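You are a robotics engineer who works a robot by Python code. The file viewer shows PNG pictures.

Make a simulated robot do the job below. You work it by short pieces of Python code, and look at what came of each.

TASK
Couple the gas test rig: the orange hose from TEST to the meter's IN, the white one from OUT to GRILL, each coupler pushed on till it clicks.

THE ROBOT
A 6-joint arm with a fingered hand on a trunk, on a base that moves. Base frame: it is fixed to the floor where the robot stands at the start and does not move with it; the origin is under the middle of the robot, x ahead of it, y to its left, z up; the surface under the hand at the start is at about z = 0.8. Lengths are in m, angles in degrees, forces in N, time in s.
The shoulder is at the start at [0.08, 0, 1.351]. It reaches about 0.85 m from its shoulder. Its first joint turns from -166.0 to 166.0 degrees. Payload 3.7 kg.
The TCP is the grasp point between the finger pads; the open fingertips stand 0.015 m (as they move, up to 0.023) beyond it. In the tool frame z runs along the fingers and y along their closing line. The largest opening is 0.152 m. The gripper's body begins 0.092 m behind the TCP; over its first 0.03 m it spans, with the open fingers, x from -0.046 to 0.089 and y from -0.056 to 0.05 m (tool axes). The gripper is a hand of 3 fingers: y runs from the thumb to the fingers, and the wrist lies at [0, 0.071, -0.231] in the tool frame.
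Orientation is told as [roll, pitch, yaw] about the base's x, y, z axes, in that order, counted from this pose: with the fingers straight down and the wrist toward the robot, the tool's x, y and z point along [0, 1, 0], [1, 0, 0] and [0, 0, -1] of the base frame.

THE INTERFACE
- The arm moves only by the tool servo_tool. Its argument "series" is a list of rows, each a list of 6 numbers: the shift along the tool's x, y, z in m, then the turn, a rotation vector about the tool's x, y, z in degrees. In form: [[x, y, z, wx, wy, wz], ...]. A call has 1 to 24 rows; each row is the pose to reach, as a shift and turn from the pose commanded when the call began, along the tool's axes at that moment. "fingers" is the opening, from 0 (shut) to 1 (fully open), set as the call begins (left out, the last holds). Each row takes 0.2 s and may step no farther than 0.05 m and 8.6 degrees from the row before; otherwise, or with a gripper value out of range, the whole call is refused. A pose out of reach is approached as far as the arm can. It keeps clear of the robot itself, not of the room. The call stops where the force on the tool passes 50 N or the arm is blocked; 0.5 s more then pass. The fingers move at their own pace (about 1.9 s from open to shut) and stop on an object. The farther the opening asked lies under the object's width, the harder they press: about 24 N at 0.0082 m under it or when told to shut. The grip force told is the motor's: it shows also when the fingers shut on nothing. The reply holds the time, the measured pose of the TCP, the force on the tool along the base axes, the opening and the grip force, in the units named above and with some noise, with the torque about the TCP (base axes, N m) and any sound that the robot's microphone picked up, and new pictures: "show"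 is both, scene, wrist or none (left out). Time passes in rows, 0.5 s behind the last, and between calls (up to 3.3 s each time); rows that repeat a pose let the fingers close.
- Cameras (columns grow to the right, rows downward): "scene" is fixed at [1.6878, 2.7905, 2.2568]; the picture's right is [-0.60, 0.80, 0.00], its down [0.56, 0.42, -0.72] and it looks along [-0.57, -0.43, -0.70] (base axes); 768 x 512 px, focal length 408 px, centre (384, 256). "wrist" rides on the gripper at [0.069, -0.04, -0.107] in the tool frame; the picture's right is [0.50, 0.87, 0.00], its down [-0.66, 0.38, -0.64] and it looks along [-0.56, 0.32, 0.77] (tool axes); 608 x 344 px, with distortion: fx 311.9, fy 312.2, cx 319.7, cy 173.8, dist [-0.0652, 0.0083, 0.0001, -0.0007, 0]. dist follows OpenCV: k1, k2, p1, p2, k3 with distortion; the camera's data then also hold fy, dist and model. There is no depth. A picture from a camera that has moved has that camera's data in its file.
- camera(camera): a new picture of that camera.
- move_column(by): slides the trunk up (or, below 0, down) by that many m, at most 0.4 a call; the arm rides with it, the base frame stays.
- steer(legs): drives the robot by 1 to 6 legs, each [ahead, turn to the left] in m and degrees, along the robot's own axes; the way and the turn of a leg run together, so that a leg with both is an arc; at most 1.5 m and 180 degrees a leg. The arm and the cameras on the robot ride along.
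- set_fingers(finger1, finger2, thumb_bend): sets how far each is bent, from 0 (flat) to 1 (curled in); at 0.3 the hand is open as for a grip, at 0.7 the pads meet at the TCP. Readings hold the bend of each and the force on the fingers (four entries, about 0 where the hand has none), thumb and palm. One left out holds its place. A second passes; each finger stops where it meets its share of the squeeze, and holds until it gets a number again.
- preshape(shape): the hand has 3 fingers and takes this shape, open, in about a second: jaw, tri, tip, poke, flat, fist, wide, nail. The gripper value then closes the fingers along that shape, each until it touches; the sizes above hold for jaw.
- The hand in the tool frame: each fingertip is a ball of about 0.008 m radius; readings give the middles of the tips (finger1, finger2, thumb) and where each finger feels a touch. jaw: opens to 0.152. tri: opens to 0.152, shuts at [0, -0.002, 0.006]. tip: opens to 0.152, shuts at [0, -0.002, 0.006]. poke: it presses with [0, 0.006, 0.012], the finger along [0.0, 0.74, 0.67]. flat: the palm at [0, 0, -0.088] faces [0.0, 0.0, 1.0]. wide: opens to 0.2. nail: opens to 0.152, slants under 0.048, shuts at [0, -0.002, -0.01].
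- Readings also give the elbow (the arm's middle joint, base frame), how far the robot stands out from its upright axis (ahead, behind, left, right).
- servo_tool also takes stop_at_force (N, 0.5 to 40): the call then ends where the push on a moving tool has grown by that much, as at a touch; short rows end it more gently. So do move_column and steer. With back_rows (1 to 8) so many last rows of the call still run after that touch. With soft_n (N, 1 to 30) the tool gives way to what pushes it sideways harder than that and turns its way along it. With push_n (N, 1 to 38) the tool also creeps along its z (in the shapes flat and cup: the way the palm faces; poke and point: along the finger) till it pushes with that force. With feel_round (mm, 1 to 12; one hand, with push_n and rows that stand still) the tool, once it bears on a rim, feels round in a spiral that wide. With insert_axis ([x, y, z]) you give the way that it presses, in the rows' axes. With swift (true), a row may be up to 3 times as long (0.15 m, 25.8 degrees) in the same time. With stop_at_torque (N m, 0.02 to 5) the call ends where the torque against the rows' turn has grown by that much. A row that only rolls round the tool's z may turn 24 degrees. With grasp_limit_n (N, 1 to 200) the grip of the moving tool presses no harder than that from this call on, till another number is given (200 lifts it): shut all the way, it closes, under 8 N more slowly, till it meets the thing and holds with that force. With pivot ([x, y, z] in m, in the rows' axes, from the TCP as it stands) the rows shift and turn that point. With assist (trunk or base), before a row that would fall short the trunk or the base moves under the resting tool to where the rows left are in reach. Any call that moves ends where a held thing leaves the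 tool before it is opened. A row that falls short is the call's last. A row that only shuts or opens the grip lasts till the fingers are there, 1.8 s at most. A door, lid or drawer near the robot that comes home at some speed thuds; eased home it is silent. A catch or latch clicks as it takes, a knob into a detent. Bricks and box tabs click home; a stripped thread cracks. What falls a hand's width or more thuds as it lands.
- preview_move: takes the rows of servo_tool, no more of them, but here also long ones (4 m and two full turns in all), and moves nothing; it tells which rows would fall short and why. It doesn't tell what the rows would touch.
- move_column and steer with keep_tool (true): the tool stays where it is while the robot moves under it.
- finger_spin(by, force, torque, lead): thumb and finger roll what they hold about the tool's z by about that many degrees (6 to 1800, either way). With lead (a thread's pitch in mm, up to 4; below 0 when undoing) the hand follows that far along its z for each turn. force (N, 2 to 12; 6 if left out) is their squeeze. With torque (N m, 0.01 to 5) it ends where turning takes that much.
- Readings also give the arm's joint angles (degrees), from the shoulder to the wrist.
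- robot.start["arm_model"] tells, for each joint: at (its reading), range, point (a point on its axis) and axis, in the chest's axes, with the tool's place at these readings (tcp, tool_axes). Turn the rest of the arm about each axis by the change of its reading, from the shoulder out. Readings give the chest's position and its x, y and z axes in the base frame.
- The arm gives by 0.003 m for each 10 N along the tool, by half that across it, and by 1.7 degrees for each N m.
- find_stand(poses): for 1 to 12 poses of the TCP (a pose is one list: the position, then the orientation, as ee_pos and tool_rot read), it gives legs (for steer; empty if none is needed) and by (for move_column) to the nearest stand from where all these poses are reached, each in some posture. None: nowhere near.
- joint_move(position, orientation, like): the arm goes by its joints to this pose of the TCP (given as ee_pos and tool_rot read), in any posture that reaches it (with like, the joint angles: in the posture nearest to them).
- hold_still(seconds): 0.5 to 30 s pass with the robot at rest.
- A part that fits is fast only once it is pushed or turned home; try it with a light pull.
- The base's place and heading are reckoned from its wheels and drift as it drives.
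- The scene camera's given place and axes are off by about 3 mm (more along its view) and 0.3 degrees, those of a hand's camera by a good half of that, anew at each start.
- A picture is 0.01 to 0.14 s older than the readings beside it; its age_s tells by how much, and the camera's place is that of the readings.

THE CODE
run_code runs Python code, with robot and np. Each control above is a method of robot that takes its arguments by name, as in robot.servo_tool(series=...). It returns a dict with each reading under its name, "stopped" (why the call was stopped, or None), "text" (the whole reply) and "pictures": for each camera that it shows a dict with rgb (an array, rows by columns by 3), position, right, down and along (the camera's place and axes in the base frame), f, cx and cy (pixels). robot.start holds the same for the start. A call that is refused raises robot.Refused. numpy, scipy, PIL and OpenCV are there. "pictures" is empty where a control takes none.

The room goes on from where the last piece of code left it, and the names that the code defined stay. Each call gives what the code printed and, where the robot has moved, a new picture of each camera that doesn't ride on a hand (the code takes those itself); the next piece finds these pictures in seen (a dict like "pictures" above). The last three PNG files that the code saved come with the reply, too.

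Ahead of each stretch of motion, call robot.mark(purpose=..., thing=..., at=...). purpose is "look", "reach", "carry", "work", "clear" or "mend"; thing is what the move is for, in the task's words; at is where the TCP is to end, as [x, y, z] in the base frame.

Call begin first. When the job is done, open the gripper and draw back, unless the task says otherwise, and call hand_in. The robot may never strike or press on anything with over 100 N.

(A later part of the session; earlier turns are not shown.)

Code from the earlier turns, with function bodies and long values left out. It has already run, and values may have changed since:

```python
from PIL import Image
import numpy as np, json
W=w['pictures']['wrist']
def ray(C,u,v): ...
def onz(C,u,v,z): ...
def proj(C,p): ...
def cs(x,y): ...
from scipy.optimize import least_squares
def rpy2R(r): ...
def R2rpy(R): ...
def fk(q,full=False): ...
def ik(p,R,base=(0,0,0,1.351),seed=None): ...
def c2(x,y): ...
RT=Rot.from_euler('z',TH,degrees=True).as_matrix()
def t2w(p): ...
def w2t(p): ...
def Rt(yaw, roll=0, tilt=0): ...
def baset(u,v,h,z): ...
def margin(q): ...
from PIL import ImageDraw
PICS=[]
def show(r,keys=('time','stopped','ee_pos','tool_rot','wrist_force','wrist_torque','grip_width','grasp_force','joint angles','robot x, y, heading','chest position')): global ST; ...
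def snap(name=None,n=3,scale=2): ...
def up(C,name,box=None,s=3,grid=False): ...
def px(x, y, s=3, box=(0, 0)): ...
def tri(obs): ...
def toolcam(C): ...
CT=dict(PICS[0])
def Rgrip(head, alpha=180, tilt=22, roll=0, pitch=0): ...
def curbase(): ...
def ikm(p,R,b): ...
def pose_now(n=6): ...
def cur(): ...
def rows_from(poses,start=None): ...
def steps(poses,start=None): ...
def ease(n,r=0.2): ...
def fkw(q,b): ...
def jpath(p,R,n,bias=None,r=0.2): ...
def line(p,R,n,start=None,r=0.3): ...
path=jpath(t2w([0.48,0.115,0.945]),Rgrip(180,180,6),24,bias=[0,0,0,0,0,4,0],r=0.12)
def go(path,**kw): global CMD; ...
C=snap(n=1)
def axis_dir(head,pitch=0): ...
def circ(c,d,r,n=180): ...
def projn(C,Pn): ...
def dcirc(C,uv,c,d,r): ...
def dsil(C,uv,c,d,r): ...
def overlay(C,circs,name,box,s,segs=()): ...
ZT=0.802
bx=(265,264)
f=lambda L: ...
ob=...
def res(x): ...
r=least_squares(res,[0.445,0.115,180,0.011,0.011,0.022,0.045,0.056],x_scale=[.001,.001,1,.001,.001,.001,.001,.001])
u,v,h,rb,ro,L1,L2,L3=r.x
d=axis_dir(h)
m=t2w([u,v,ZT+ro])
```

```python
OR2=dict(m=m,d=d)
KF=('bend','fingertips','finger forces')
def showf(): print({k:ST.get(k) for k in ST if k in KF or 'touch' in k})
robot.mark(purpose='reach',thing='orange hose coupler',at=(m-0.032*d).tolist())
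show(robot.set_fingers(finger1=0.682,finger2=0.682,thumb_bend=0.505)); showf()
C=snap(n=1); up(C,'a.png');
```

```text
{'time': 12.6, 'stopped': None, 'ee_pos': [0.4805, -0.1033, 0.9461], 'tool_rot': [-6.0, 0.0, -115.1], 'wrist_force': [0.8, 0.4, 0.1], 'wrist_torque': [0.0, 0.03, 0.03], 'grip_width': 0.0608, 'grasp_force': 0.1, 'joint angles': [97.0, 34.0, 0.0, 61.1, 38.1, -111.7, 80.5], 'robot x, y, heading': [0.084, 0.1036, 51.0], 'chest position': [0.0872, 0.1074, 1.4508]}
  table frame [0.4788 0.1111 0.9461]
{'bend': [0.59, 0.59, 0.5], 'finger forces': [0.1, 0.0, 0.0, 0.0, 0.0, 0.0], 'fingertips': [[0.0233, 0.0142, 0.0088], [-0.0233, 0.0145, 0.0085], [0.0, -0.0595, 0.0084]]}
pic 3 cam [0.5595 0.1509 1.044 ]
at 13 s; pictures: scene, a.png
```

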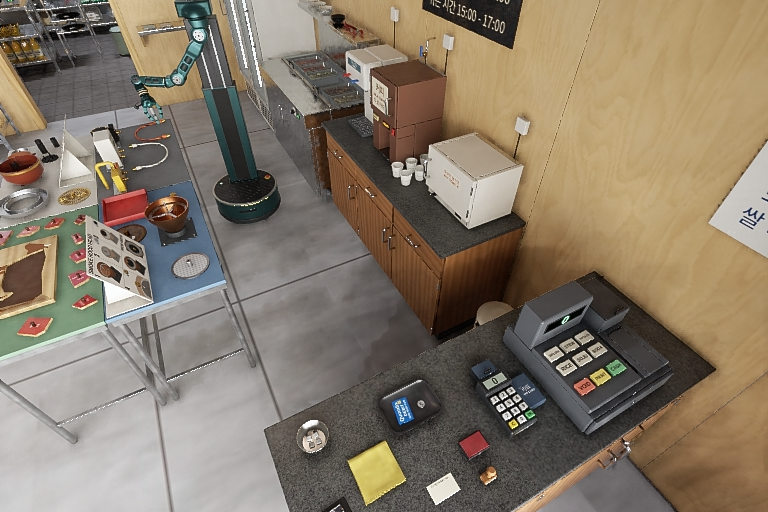

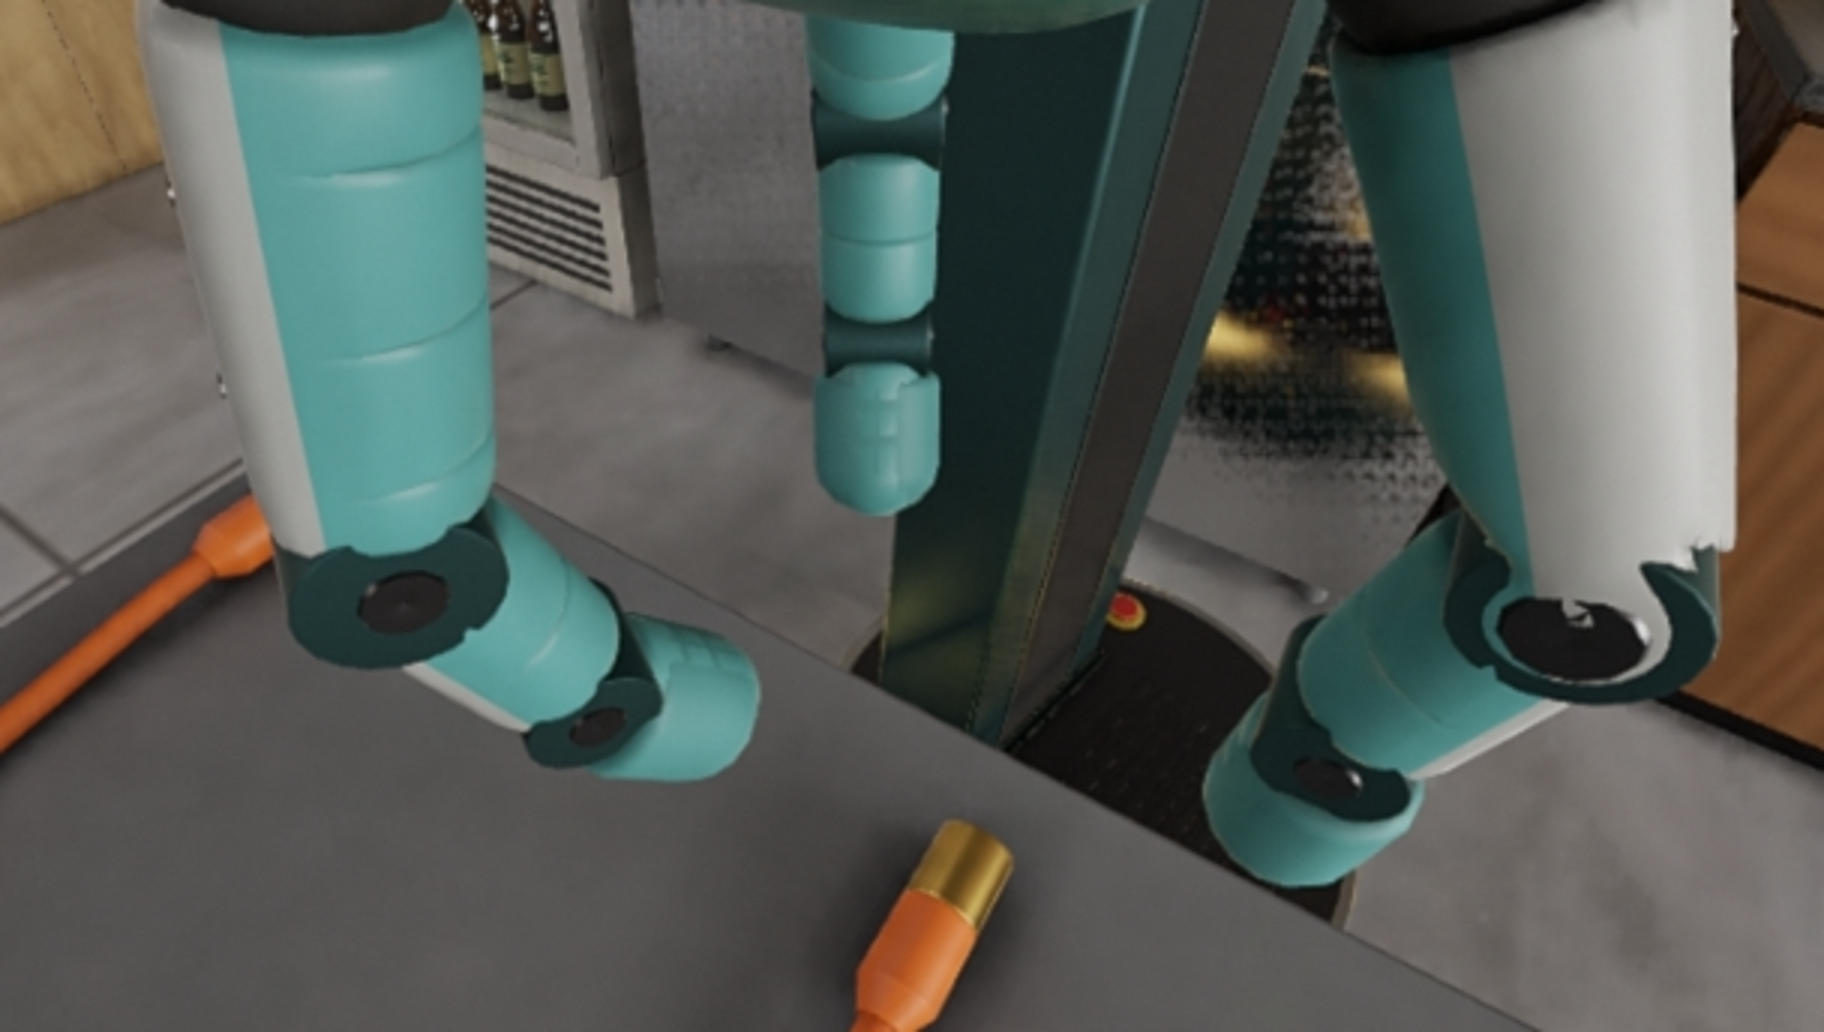

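```python
show(robot.hold_still(seconds=0.5)); showf(); print(ST['text'])
C=snap(n=1); up(C,'a.png');
```

```text
{'time': 13.1, 'stopped': None, 'ee_pos': [0.4805, -0.1033, 0.9461], 'tool_rot': [-6.0, 0.0, -115.1], 'wrist_force': [-0.3, -0.8, -0.2], 'wrist_torque': [0.03, -0.01, 0.02], 'grip_width': 0.0392, 'grasp_force': 0.1, 'joint angles': [97.0, 34.0, 0.0, 61.1, 38.1, -111.7, 80.5], 'robot x, y, heading': [0.084, 0.1036, 51.0], 'chest position': [0.0872, 0.1074, 1.4508]}
  table frame [0.4788 0.1111 0.9461]
{'bend': [0.68, 0.68, 0.5], 'finger forces': [0.1, 0.0, 0.1, 0.0, 0.0, 0.1], 'fingertips': [[0.0111, 0.0059, 0.0057], [-0.0111, 0.0061, 0.0065], [-0.0007, -0.0471, 0.0066]]}
time: 13.1
ee_pos: [0.4805, -0.1033, 0.9461]
tool_rot: [-6.0, 0.0, -115.1]
wrist_force: [-0.3, -0.8, -0.2]
mean force: [0.23, -0.33, -0.11]
wrist_torque: [0.03, -0.01, 0.02]
grip_width: 0.0392
grasp_force: 0.1
shape: fingers
bend: [0.68, 0.68, 0.5]
finger forces: [0.1, 0.0, 0.1, 0.0, 0.0, 0.1]
fingertips: [[0.0111, 0.0059, 0.0057], [-0.0111, 0.0061, 0.0065], [-0.0007, -0.0471, 0.0066]]
joint angles: [97.0, 34.0, 0.0, 61.1, 38.1, -111.7, 80.5]
elbow: [0.2915, 0.0105, 1.1875]
trunk travel left (down, up): [-0.81, 0.03]
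robot x, y, heading: [0.084, 0.1036, 51.0]
stands out: [0.268, 0.268, 0.304, 0.536]
chest position: [0.0872, 0.1074, 1.4508]
chest axes: [[0.6291, 0.7773, 0.0], [-0.7773, 0.6291, 0.0001], [0.0001, -0.0001, 1.0]]
pic 4 cam [0.5595 0.1509 1.044 ]
at 13 s; pictures: scene, a.png
```

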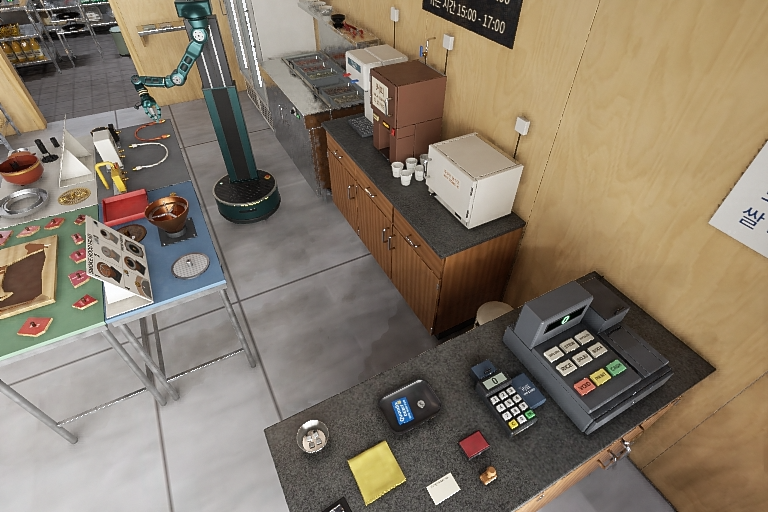

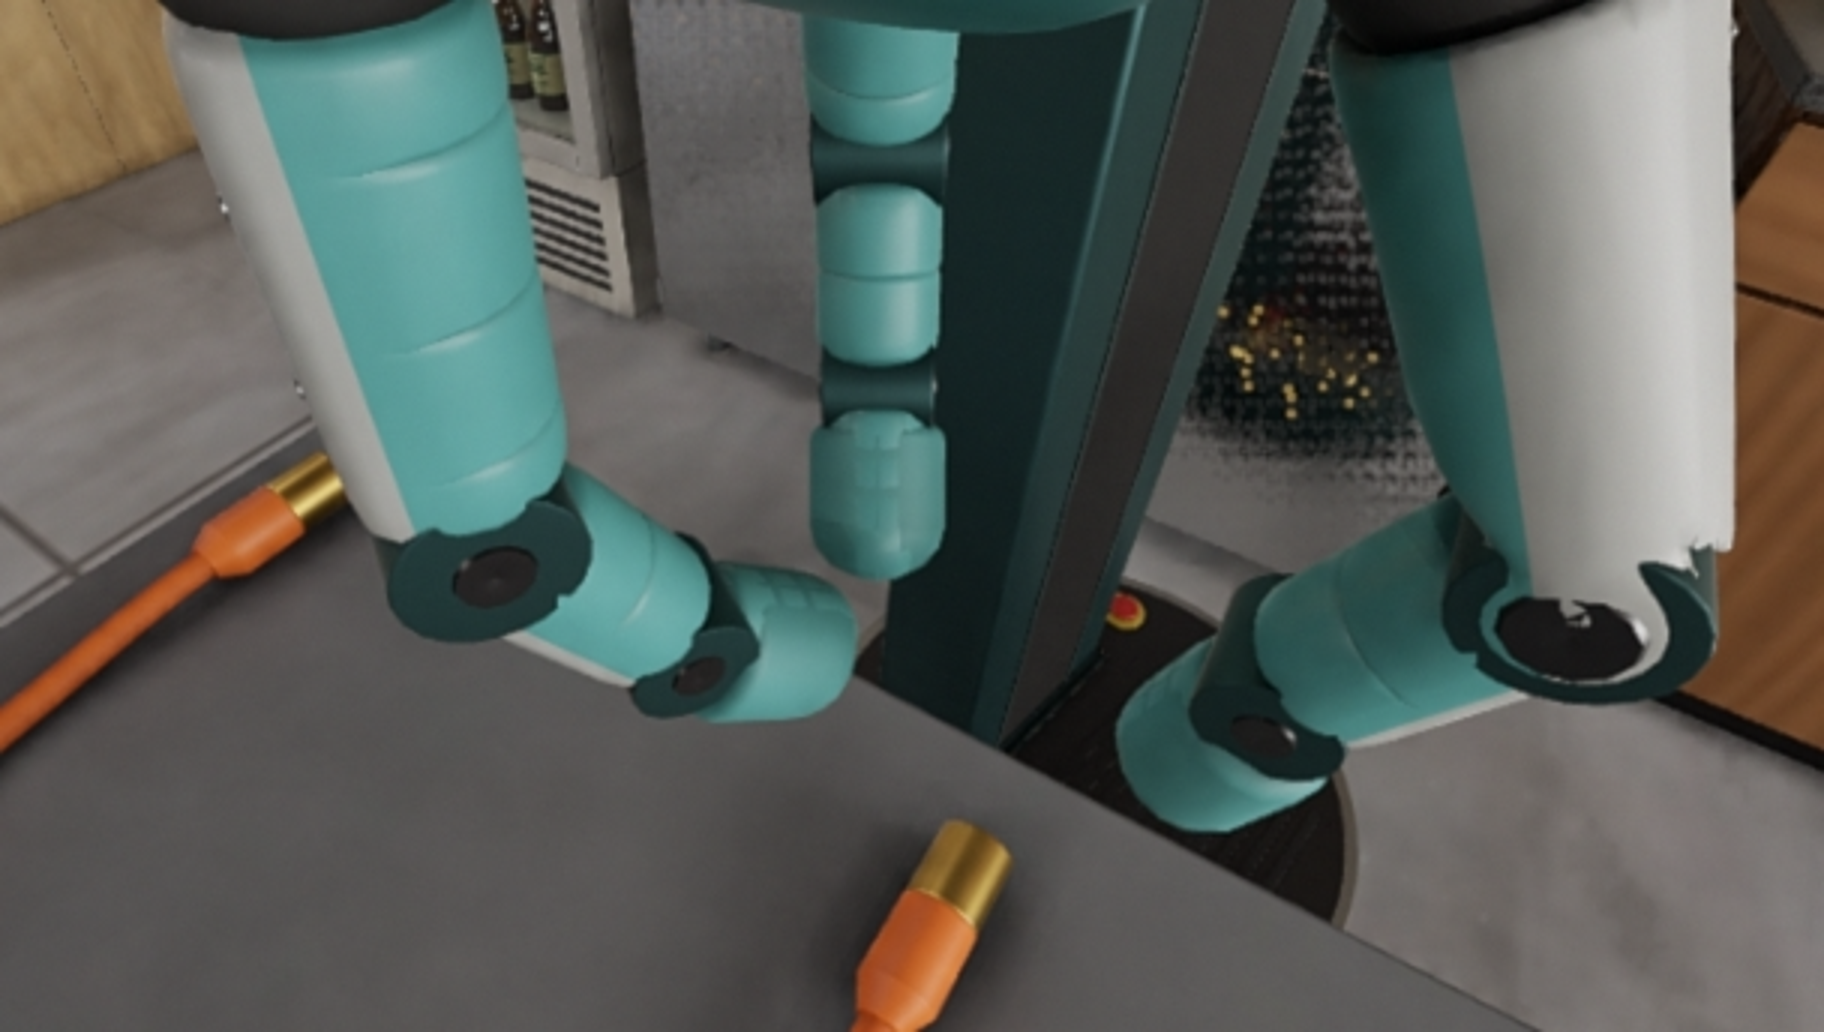

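```python
e=np.array([.866,.5,0]); tt=np.array([.5,-.866,0])
J={}
for n,uv in dict(pip=(495,577),dip=(700,676),pipedge=(390,590),pipedge2=(450,640),base=(172,60)).items():
    o,dd=ray(CT,*px(*uv)); s=(0.0095-o@tt)/(dd@tt); p=o+dd*s; J[n]=(p@e,p[2]); print(n,np.round(J[n],4))
# forward extent of finger 2 ahead of the mid point of the tips
for tilt in (14,18,22,26):
    a=np.radians(tilt); ex=[]
    for (r_,z_,rad) in ((J['pip'][0],J['pip'][1],0.012),(J['dip'][0],J['dip'][1],0.010),(0.0125,0.006,0.009)):
        ex.append(0.866*r_*np.cos(a)+(z_-0.006)*np.sin(a)+rad*1.25)
    ex.append(0.046*np.cos(a)-0.098*np.sin(a)); print(tilt,np.round(ex,4))
```

```text
pip [ 0.0439 -0.038 ]
dip [ 0.028  -0.0066]
pipedge [ 0.0521 -0.0417]
pipedge2 [ 0.0501 -0.0321]
base [ 0.0469 -0.0863]
14 [0.0412 0.033  0.0218 0.0209]
18 [0.0375 0.0317 0.0215 0.0135]
22 [0.0337 0.0303 0.0213 0.0059]
26 [ 0.0299  0.0288  0.021  -0.0016]
at 13 s; pictures: none, as the robot has not moved
```

```python
GP=np.array([0,-0.0155,0.006])
def grasp_pose(m,head,tilt=18,back=0.031,h=0.0118,roll=0,gp=GP):
    R=Rgrip(head,180,tilt,roll); c=m-back*axis_dir(head); c=np.array([c[0],c[1],ZT+h]); return c-R@gp,R
pg,Rg=grasp_pose(OR2['m'],179.5); print(w2t(pg))
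b=curbase()
for dz in (0.48,0.49,0.5,0.51,0.52,0.53,0.54):
    q,e_=ik(pg,Rg,b[:3]+(pg[2]+dz,),[95,45,0,40,33,-105,80]); print(dz,q.round(),round(e_,1))
```

```text
[0.4761 0.1158 0.8195]
0.48 [  95.   44.    0.   46.   36. -115.   86.] 0.0
0.49 [  95.   44.    0.   42.   35. -112.   85.] 0.0
0.5 [  95.   45.    0.   38.   35. -110.   83.] 0.0
0.51 [  95.   46.    0.   34.   34. -107.   81.] 0.0
0.52 [  95.   48.    0.   27.   33. -103.   78.] 0.0
0.53 [ 95.  53.   0.  13.  33. -96.  73.] 0.5
0.54 [ 95.  53.   0.  13.  33. -95.  72.] 3.8
at 13 s; pictures: none, as the robot has not moved
```

```python
p1=pg.copy(); p1[2]=1.4508-0.492
go(line(p1,Rg,4))
show(robot.move_column(by=round(pg[2]+0.024-ST['ee_pos'][2],4))); showf()
C=snap(n=1)
def coupler_circs(m,d): return [(m,d,RC),(m-L1*d,d,RC),(m-L2*d,d,RC)]
RC=0.0104
overlay(C,coupler_circs(OR2['m'],OR2['d']),'a.png',(200,130,440,330),6)
```

```text
{'time': 14.2, 'stopped': None, 'ee_pos': [0.4816, -0.0966, 0.9586], 'tool_rot': [-18.0, -0.1, -115.5], 'wrist_force': [-0.6, -0.2, -0.6], 'wrist_torque': [-0.02, 0.0, 0.0], 'grip_width': 0.0388, 'grasp_force': 0.0, 'joint angles': [94.7, 44.7, 0.0, 41.0, 35.3, -111.6, 84.1], 'robot x, y, heading': [0.084, 0.1036, 51.0], 'chest position': [0.0875, 0.1073, 1.4508]}
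  table frame [0.4769 0.1176 0.9586]
{'time': 16.1, 'stopped': None, 'ee_pos': [0.4812, -0.098, 0.8446], 'tool_rot': [-17.9, 0.0, -115.4], 'wrist_force': [-0.3, 0.1, -0.7], 'wrist_torque': [-0.01, -0.01, 0.02], 'grip_width': 0.0388, 'grasp_force': 0.0, 'joint angles': [94.7, 44.5, 0.0, 41.7, 35.5, -112.0, 84.3], 'robot x, y, heading': [0.084, 0.1036, 51.0], 'chest position': [0.0862, 0.1081, 1.3358]}
  table frame [0.4771 0.1162 0.8446]
{'bend': [0.68, 0.68, 0.5], 'finger forces': [0.0, 0.1, 0.0, 0.1, 0.0, 0.0], 'fingertips': [[0.0111, 0.0059, 0.0057], [-0.0111, 0.0061, 0.0065], [-0.0007, -0.0471, 0.0066]]}
pic 5 cam [0.5751 0.156  0.9246]
at 16 s; pictures: scene, a.png
```

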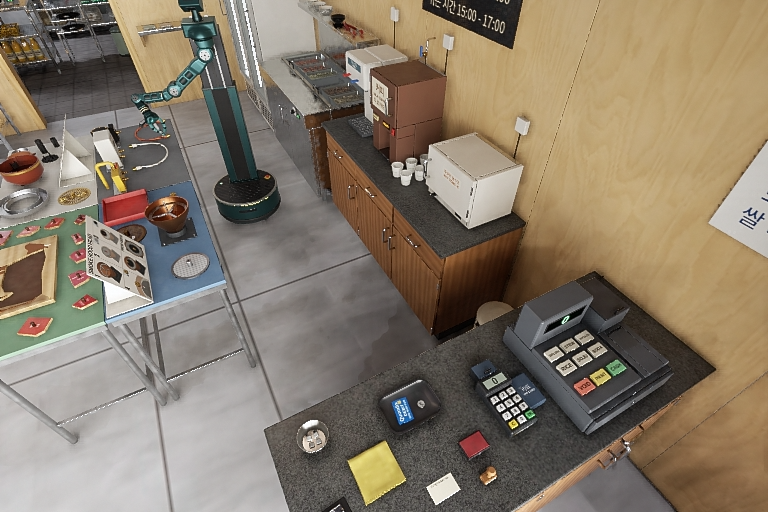

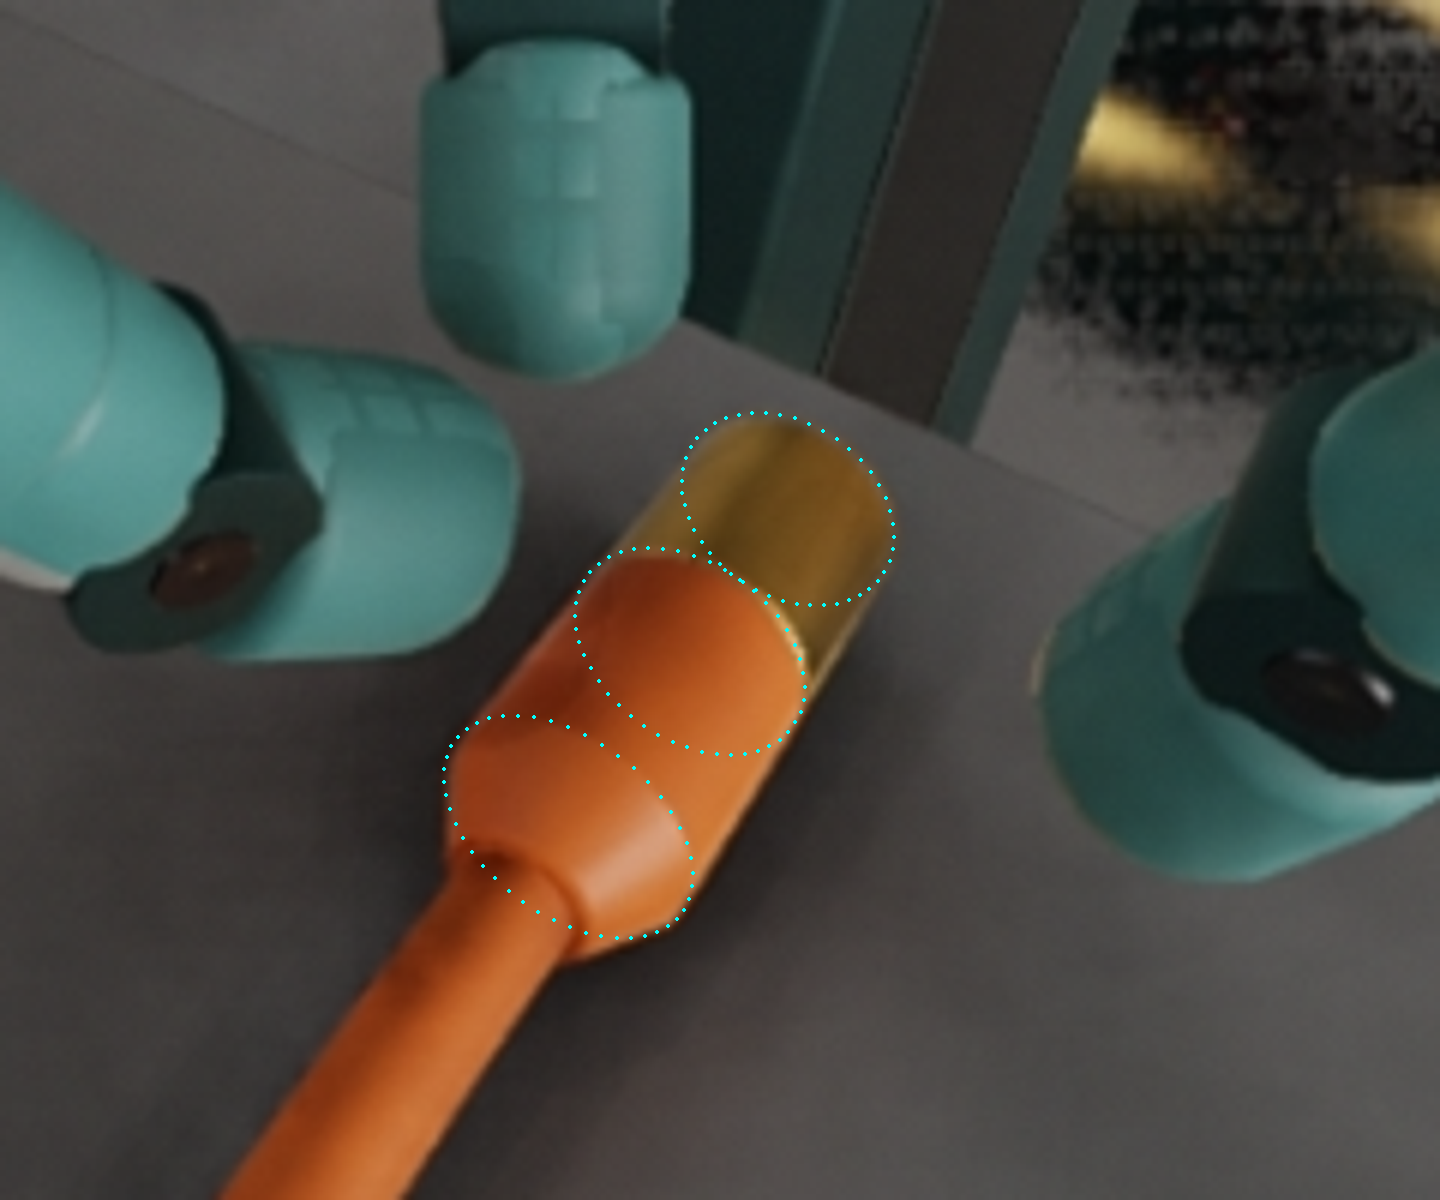

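```python
tips=[np.array(ST['ee_pos'])+rpy2R(ST['tool_rot'])@np.array(t) for t in ST['fingertips']]
overlay(C,[(t,(t-C['position'])/np.linalg.norm(t-C['position']),0.008) for t in tips],'b.png',(200,130,440,330),4)
p2=pg-[0,0,0.001]
go(line(p2,Rg,7),stop_at_force=2.5); showf()
C=snap(n=1); overlay(C,coupler_circs(OR2['m'],OR2['d']),'a.png',(200,100,440,300),5)
```

```text
{'time': 17.9, 'stopped': None, 'ee_pos': [0.4793, -0.0983, 0.8181], 'tool_rot': [-18.0, -0.1, -116.1], 'wrist_force': [0.5, 0.1, 0.8], 'wrist_torque': [0.02, 0.01, 0.02], 'grip_width': 0.0387, 'grasp_force': 0.1, 'joint angles': [94.9, 47.4, 0.0, 29.7, 33.9, -104.4, 79.2], 'robot x, y, heading': [0.084, 0.1036, 51.0], 'chest position': [0.0862, 0.1081, 1.3358]}
  table frame [0.4755 0.1151 0.8181]
{'bend': [0.68, 0.68, 0.5], 'finger forces': [0.9, 0.0, 0.0, 0.0, 0.0, 0.0], 'fingertips': [[0.0109, 0.0064, 0.0058], [-0.0111, 0.0061, 0.0065], [-0.0007, -0.0471, 0.0066]], 'touch': [[0.0108, 0.0012, 0.0152], None, None]}
pic 6 cam [0.5748 0.155  0.8969]
at 18 s; pictures: scene, b.png, a.png
```

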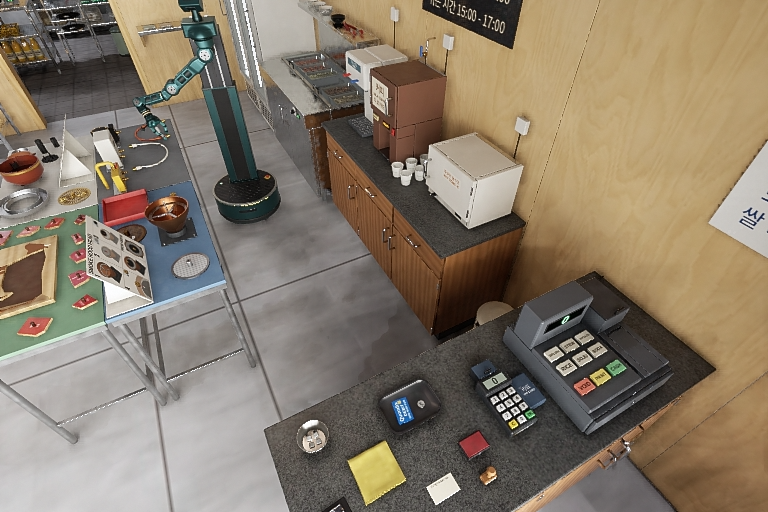

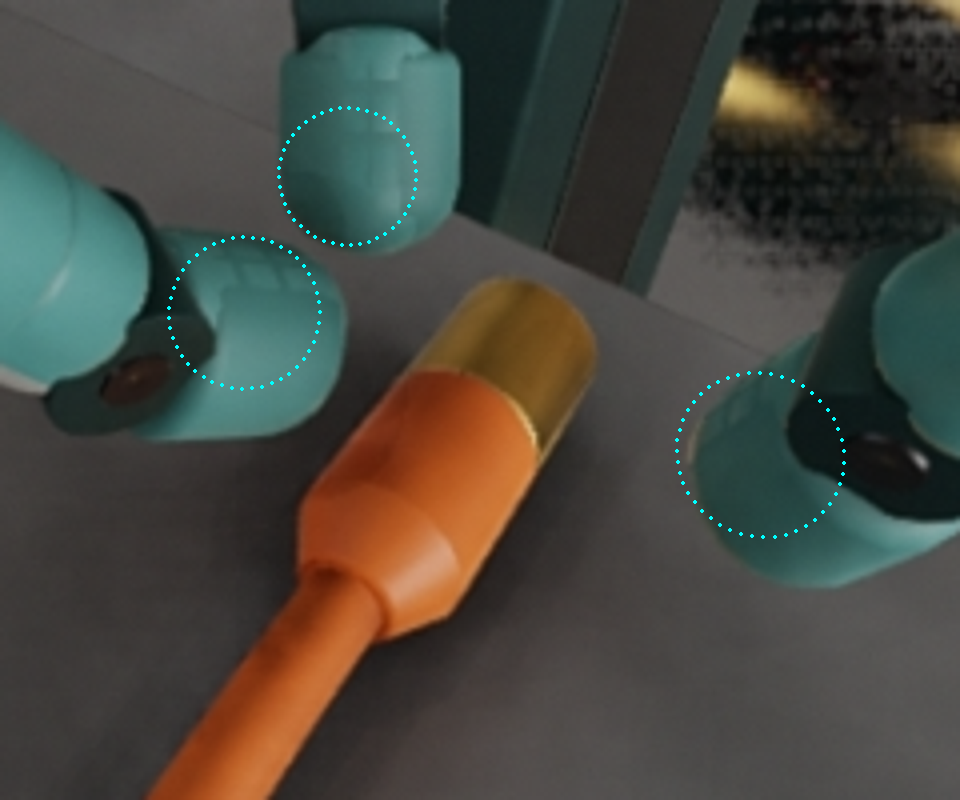

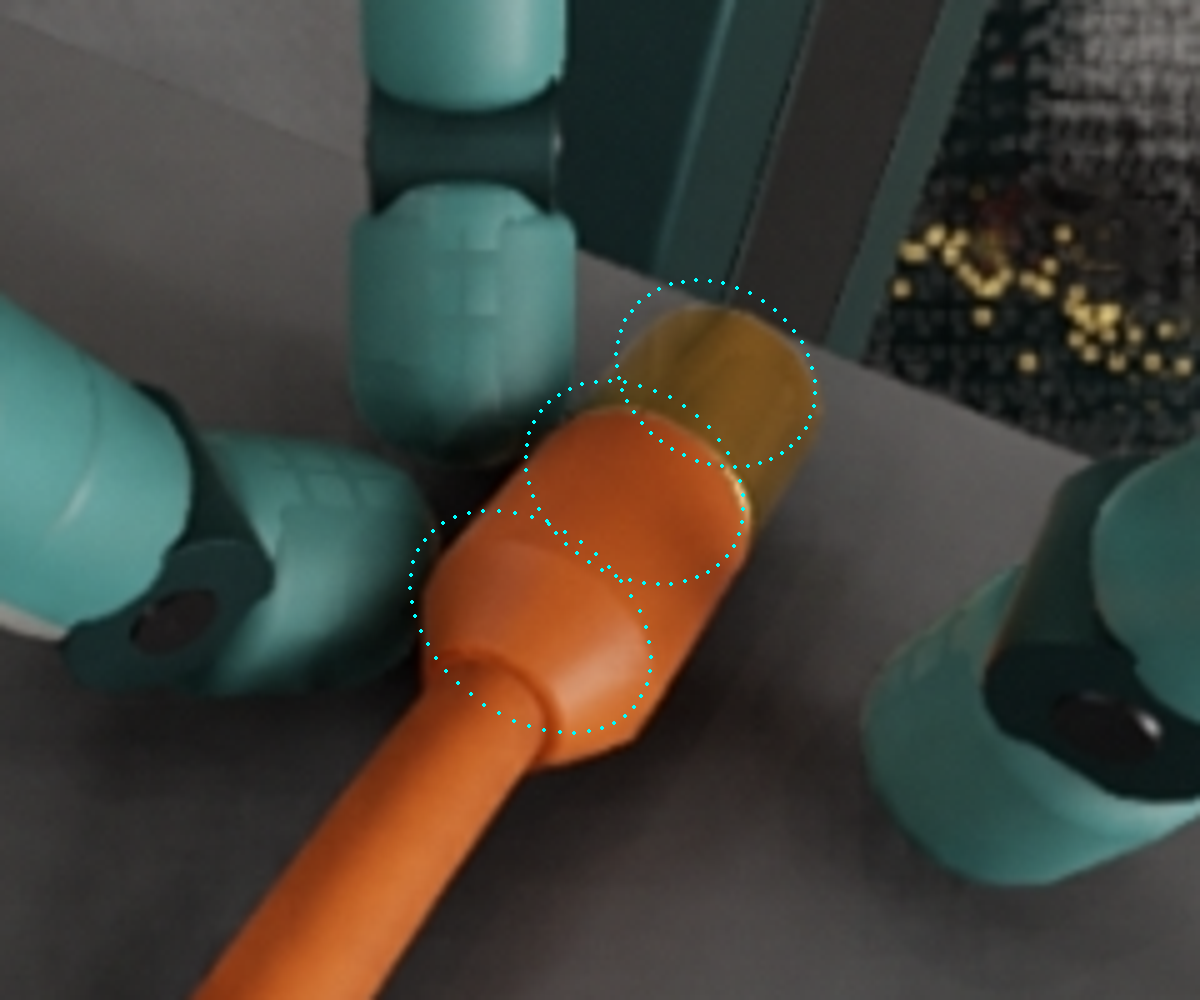

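```python
ZT=0.8005
show(robot.set_fingers(finger1=0.69,finger2=0.69,thumb_bend=0.8)); showf()
show(robot.hold_still(seconds=0.5)); showf()
C=snap(n=1); up(C,'a.png',(200,100,440,300),5);
```

```text
{'time': 19.2, 'stopped': None, 'ee_pos': [0.4802, -0.0974, 0.8187], 'tool_rot': [-18.0, 0.0, -116.1], 'wrist_force': [0.0, 1.4, 3.8], 'wrist_torque': [0.1, 0.0, -0.04], 'grip_width': 0.0181, 'grasp_force': 15.4, 'joint angles': [94.9, 47.5, 0.0, 29.8, 34.0, -104.5, 79.3], 'robot x, y, heading': [0.084, 0.1036, 51.0], 'chest position': [0.0862, 0.1085, 1.3358]}
  table frame [0.476  0.1163 0.8187]
{'bend': [0.68, 0.68, 0.64], 'finger forces': [7.3, 7.1, 0.0, 0.0, 16.1, 0.0], 'fingertips': [[0.0109, 0.0064, 0.0058], [-0.0095, 0.0064, 0.0058], [-0.0003, -0.0264, 0.0089]], 'touch': [[0.009, 0.0008, 0.0054], [-0.0097, 0.0005, 0.0078], [-0.0005, -0.0213, 0.0103]]}
{'time': 19.7, 'stopped': None, 'ee_pos': [0.4802, -0.0973, 0.8186], 'tool_rot': [-18.0, 0.1, -116.1], 'wrist_force': [-0.4, 0.4, 3.9], 'wrist_torque': [0.09, -0.02, -0.03], 'grip_width': 0.018, 'grasp_force': 15.6, 'joint angles': [94.9, 47.5, 0.0, 29.7, 34.1, -104.5, 79.3], 'robot x, y, heading': [0.084, 0.1036, 51.0], 'chest position': [0.0861, 0.1084, 1.3358]}
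  table frame [0.4759 0.1164 0.8186]
{'bend': [0.69, 0.69, 0.64], 'finger forces': [7.2, 7.8, 0.0, 0.1, 16.5, 0.0], 'fingertips': [[0.0109, 0.0064, 0.0058], [-0.0095, 0.0064, 0.0058], [-0.0003, -0.0264, 0.0089]], 'touch': [[0.0091, 0.0001, 0.0059], [-0.009, 0.0003, 0.0073], [0.0014, -0.0223, 0.0102]]}
pic 7 cam [0.5762 0.1546 0.8987]
at 20 s; pictures: scene, a.png
```

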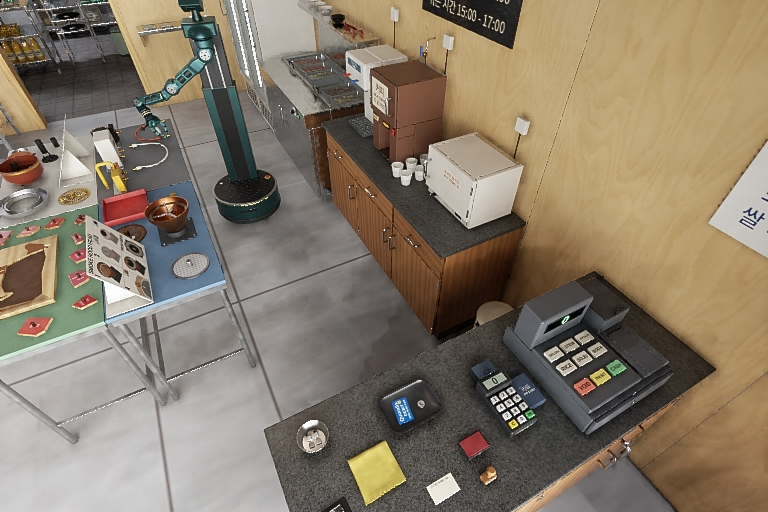

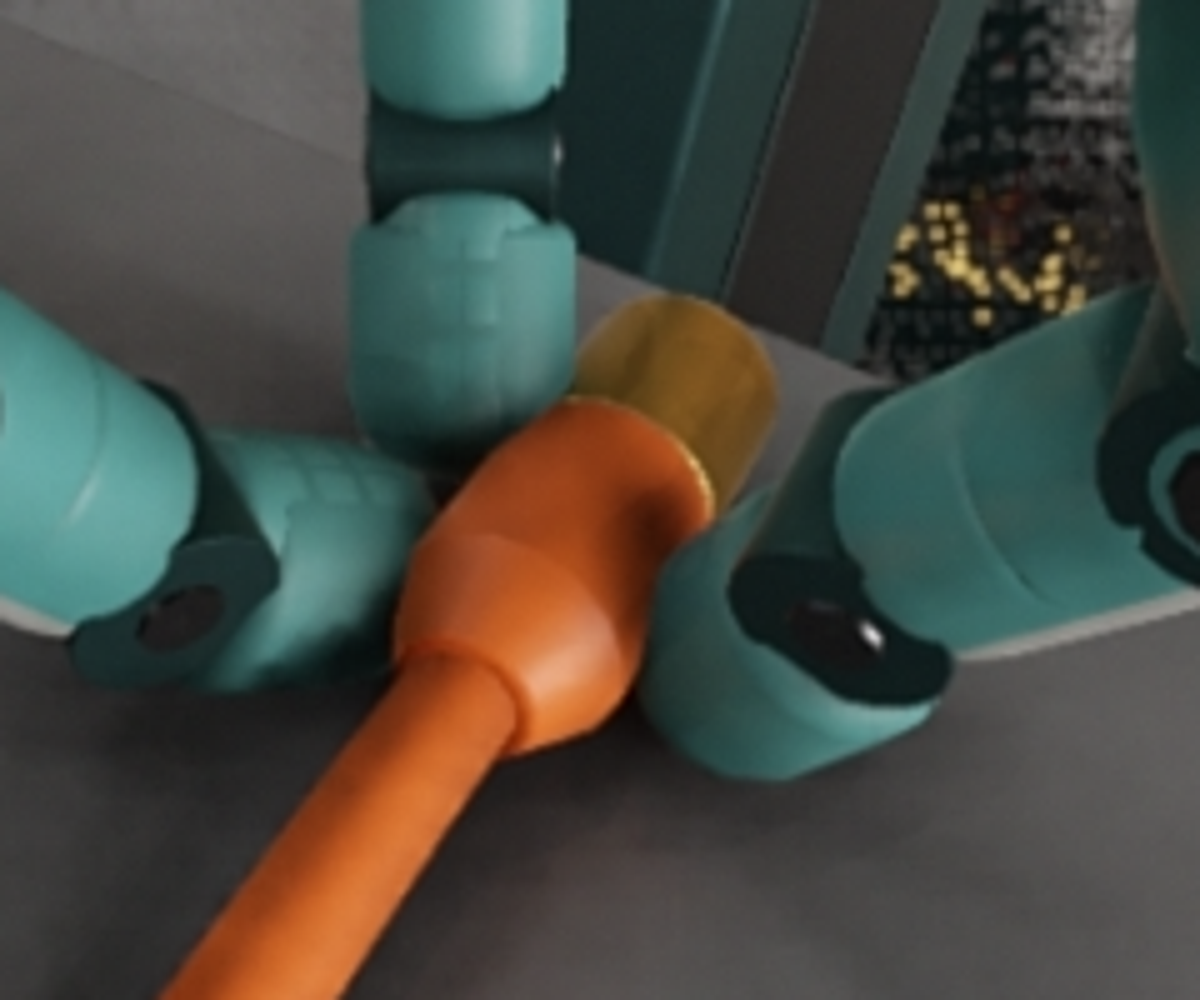

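```python
def sc(name='b.png',box=(70,50,230,210),s=7,n=1):
    im=robot.camera(camera='scene')['pictures']['scene']['rgb']
    Image.fromarray(im).crop(box).resize(((box[2]-box[0])*s,(box[3]-box[1])*s),Image.BICUBIC).save(name)
robot.mark(purpose='carry',thing='orange hose coupler to TEST',at=t2w([0.66,0.58,0.865]).tolist())
show(robot.move_column(by=0.14)); showf()
C=snap(n=1); up(C,'a.png'); sc()
```

```text
{'time': 21.8, 'stopped': None, 'ee_pos': [0.4803, -0.0978, 0.9572], 'tool_rot': [-18.0, 0.0, -116.1], 'wrist_force': [-0.5, -0.4, -0.1], 'wrist_torque': [0.08, 0.03, -0.04], 'grip_width': 0.0181, 'grasp_force': 15.2, 'joint angles': [94.9, 47.1, 0.0, 30.6, 34.0, -104.9, 79.7], 'robot x, y, heading': [0.084, 0.1036, 51.0], 'chest position': [0.086, 0.1076, 1.474]}
  table frame [0.4762 0.116  0.9572]
{'bend': [0.68, 0.69, 0.64], 'finger forces': [6.6, 8.6, 0.1, 0.0, 14.6, 0.1], 'fingertips': [[0.0109, 0.0064, 0.0058], [-0.0094, 0.0049, 0.0065], [-0.0003, -0.0264, 0.0089]], 'touch': [[0.0106, 0.0002, 0.0061], [-0.009, 0.0005, 0.0072], [-0.0001, -0.0212, 0.0096]]}
pic 8 cam [0.5763 0.1549 1.0376]
at 22 s; pictures: scene, a.png, b.png
```

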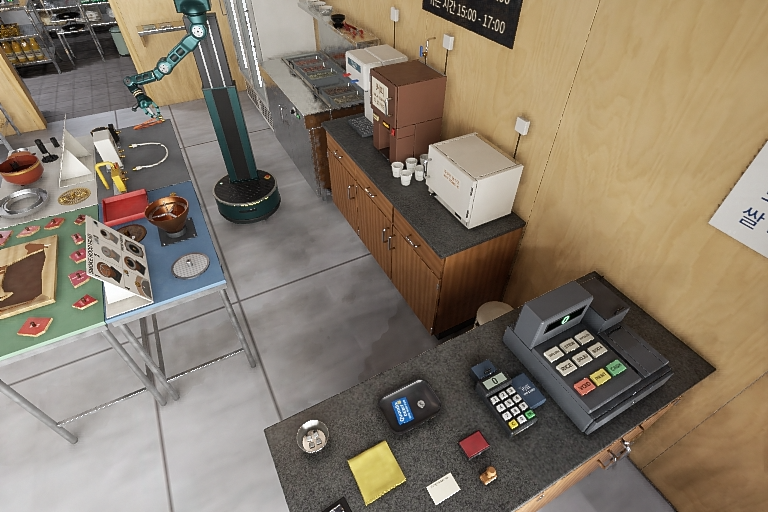

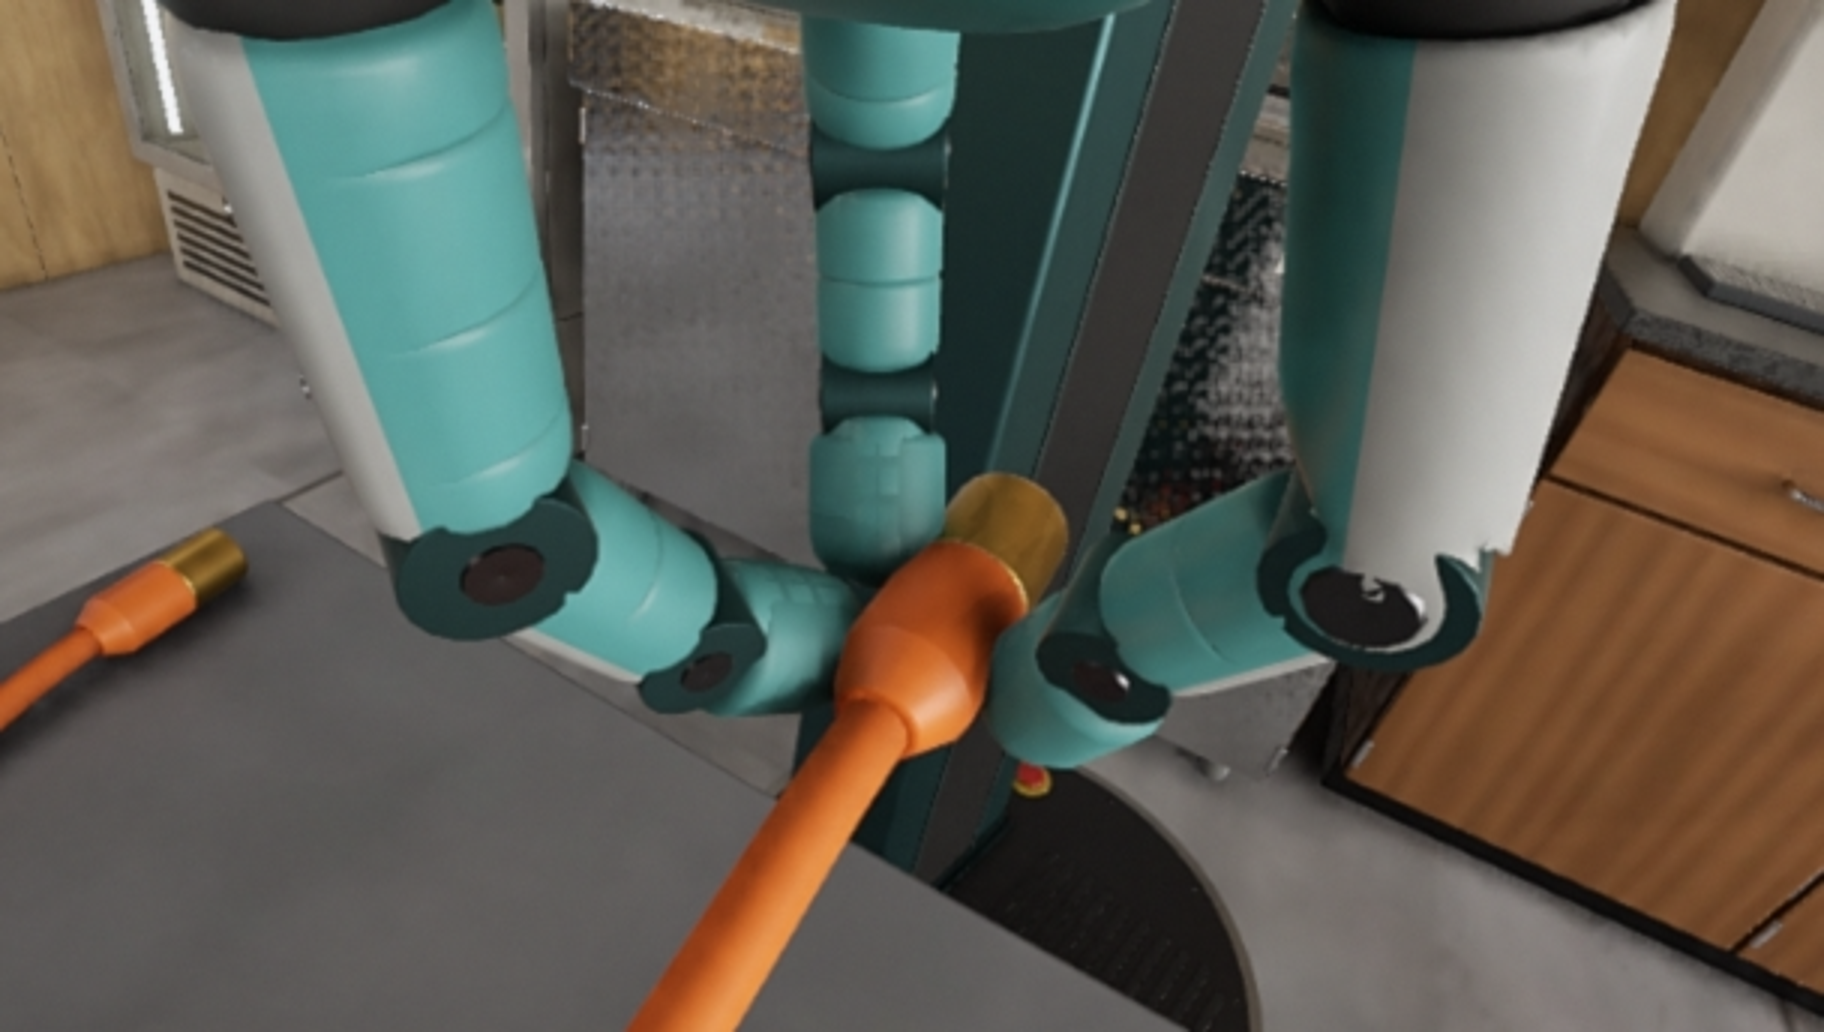

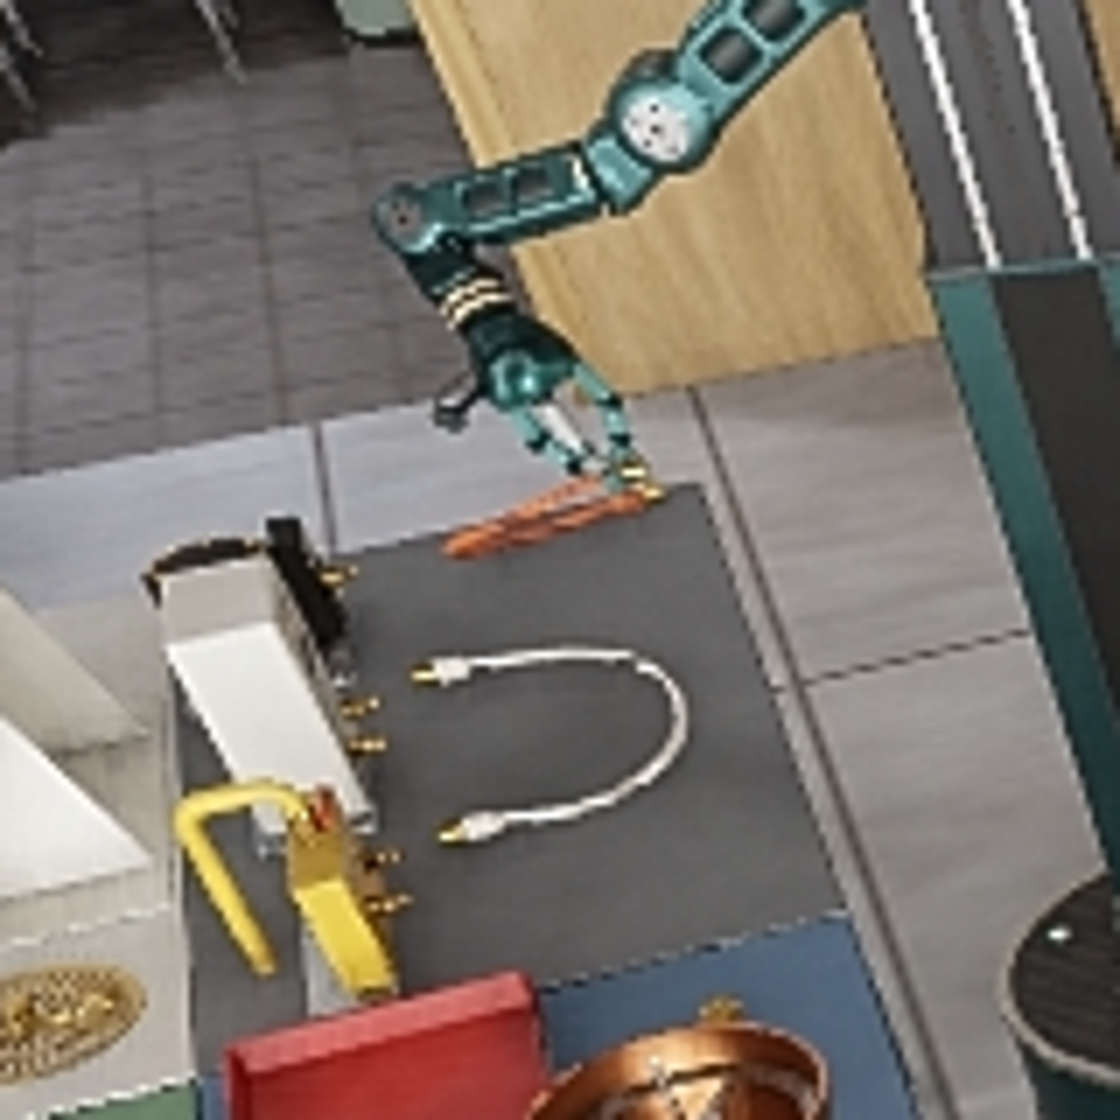

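```python
b=curbase(); print(w2t([b[0],b[1],0]))
def minroll(p,head,b,sd,tilt=18,lim=-111):
    for roll in range(0,70,3):
        for sg in (1,):
            q,e_=ik(p,Rgrip(head,180,tilt,ROLLS*roll),b,sd)
            if e_<0.5 and q[5]>lim: return roll,q
    return None,q
print(RT.T@Rgrip(270,180,0,20)[:,2])
ROLLS=1
sd=np.array(ST['joint angles'])
for head,pos in ((200,(0.46,0.12,1.0)),(225,(0.44,0.13,1.05)),(250,(0.43,0.15,1.08)),(270,(0.43,0.17,1.08)),(290,(0.44,0.19,1.08)),(315,(0.47,0.22,1.08)),(340,(0.53,0.25,1.07)),(360,(0.58,0.27,1.05))):
    r_,q=minroll(t2w(pos),head,b,sd); sd=q; a=np.radians(head+90); print(head,pos,r_,q.round(),'far end',np.round(np.array(pos[:2])+0.27*np.array([np.cos(a),np.sin(a)]),2))
```

```text
[0.032 0.134 0.   ]
[ 0.342  -0.     -0.9397]
200 (0.46, 0.12, 1.0) 54 [  68.   24.    0.   76.  -16. -110.   87.] far end [ 0.55 -0.13]
225 (0.44, 0.13, 1.05) 66 [  60.    7.    0.  105.  -30. -110.   65.] far end [ 0.63 -0.06]
250 (0.43, 0.15, 1.08) 63 [  62.   -3.    0.  125.  -25. -110.   37.] far end [0.68 0.06]
270 (0.43, 0.17, 1.08) 60 [  69.   -7.    0.  132.  -17. -107.   14.] far end [0.7  0.17]
290 (0.44, 0.19, 1.08) 57 [  77.   -6.    0.  133.   -8. -107.  -11.] far end [0.69 0.28]
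315 (0.47, 0.22, 1.08) 54 [  84.    2.    0.  126.    2. -109.  -39.] far end [0.66 0.41]
340 (0.53, 0.25, 1.07) 42 [  80.   19.    0.  105.   -3. -111.  -64.] far end [0.62 0.5 ]
360 (0.58, 0.27, 1.05) 0 [  60.   34.    0.   77.  -44. -102.  -81.] far end [0.58 0.54]
at 22 s; pictures: none, as the robot has not moved
```

```python
from scipy.interpolate import PchipInterpolator
pc,Rc=cur()
K=np.array([[179.1,*w2t(pc),0],[200,0.465,0.115,0.975,20],[225,0.445,0.125,1.00,42],[250,0.43,0.15,1.02,51],[270,0.425,0.175,1.025,52],[290,0.435,0.205,1.025,48],[315,0.47,0.24,1.02,38],[340,0.535,0.27,1.01,17],[360,0.59,0.285,0.99,0]])
SP=PchipInterpolator(K[:,0],K[:,1:])
def swing(h):
    x=SP(h); return t2w(x[:3]),Rgrip(h,180,18,x[3])
sd=np.array(ST['joint angles'])
for h in np.arange(180,361,10):
    q,e_=ik(*swing(h),b,sd); sd=q; print(h,q.round(),round(e_,1))
```

```text
180 [  94.   47.    0.   31.   33. -105.   79.] 0.0
190 [  89.   40.    0.   48.   23. -113.   80.] 0.0
200 [  84.   36.    0.   58.   13. -115.   76.] 10.2
210 [  78.   27.    0.   73.    1. -115.   71.] 20.6
220 [  73.   17.    0.   89.   -8. -115.   62.] 17.5
230 [  70.   10.    0.  100.  -14. -115.   53.] 10.2
240 [  68.    5.    0.  108.  -17. -115.   44.] 1.5
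250 [  67.    0.    0.  115.  -18. -113.   35.] 0.0
260 [  67.   -3.    0.  119.  -17. -110.   25.] 0.0
270 [  68.   -6.    0.  123.  -16. -107.   15.] 0.0
280 [  70.   -7.    0.  124.  -14. -106.    4.] 0.0
290 [  71.   -5.    0.  123.  -12. -108.   -7.] 0.0
300 [  73.   -2.    0.  121.  -11. -110.  -19.] 0.0
310 [  73.    3.    0.  117.  -12. -112.  -30.] 0.0
320 [  71.    9.    0.  110.  -16. -113.  -41.] 0.0
330 [  68.   17.    0.  100.  -22. -113.  -51.] 0.0
340 [  65.   24.    0.   88.  -30. -110.  -60.] 0.0
350 [  62.   30.    0.   75.  -36. -102.  -67.] 0.0
360 [ 59.  35.   0.  61. -43. -92. -70.] 0.0
at 22 s; pictures: none, as the robot has not moved
```

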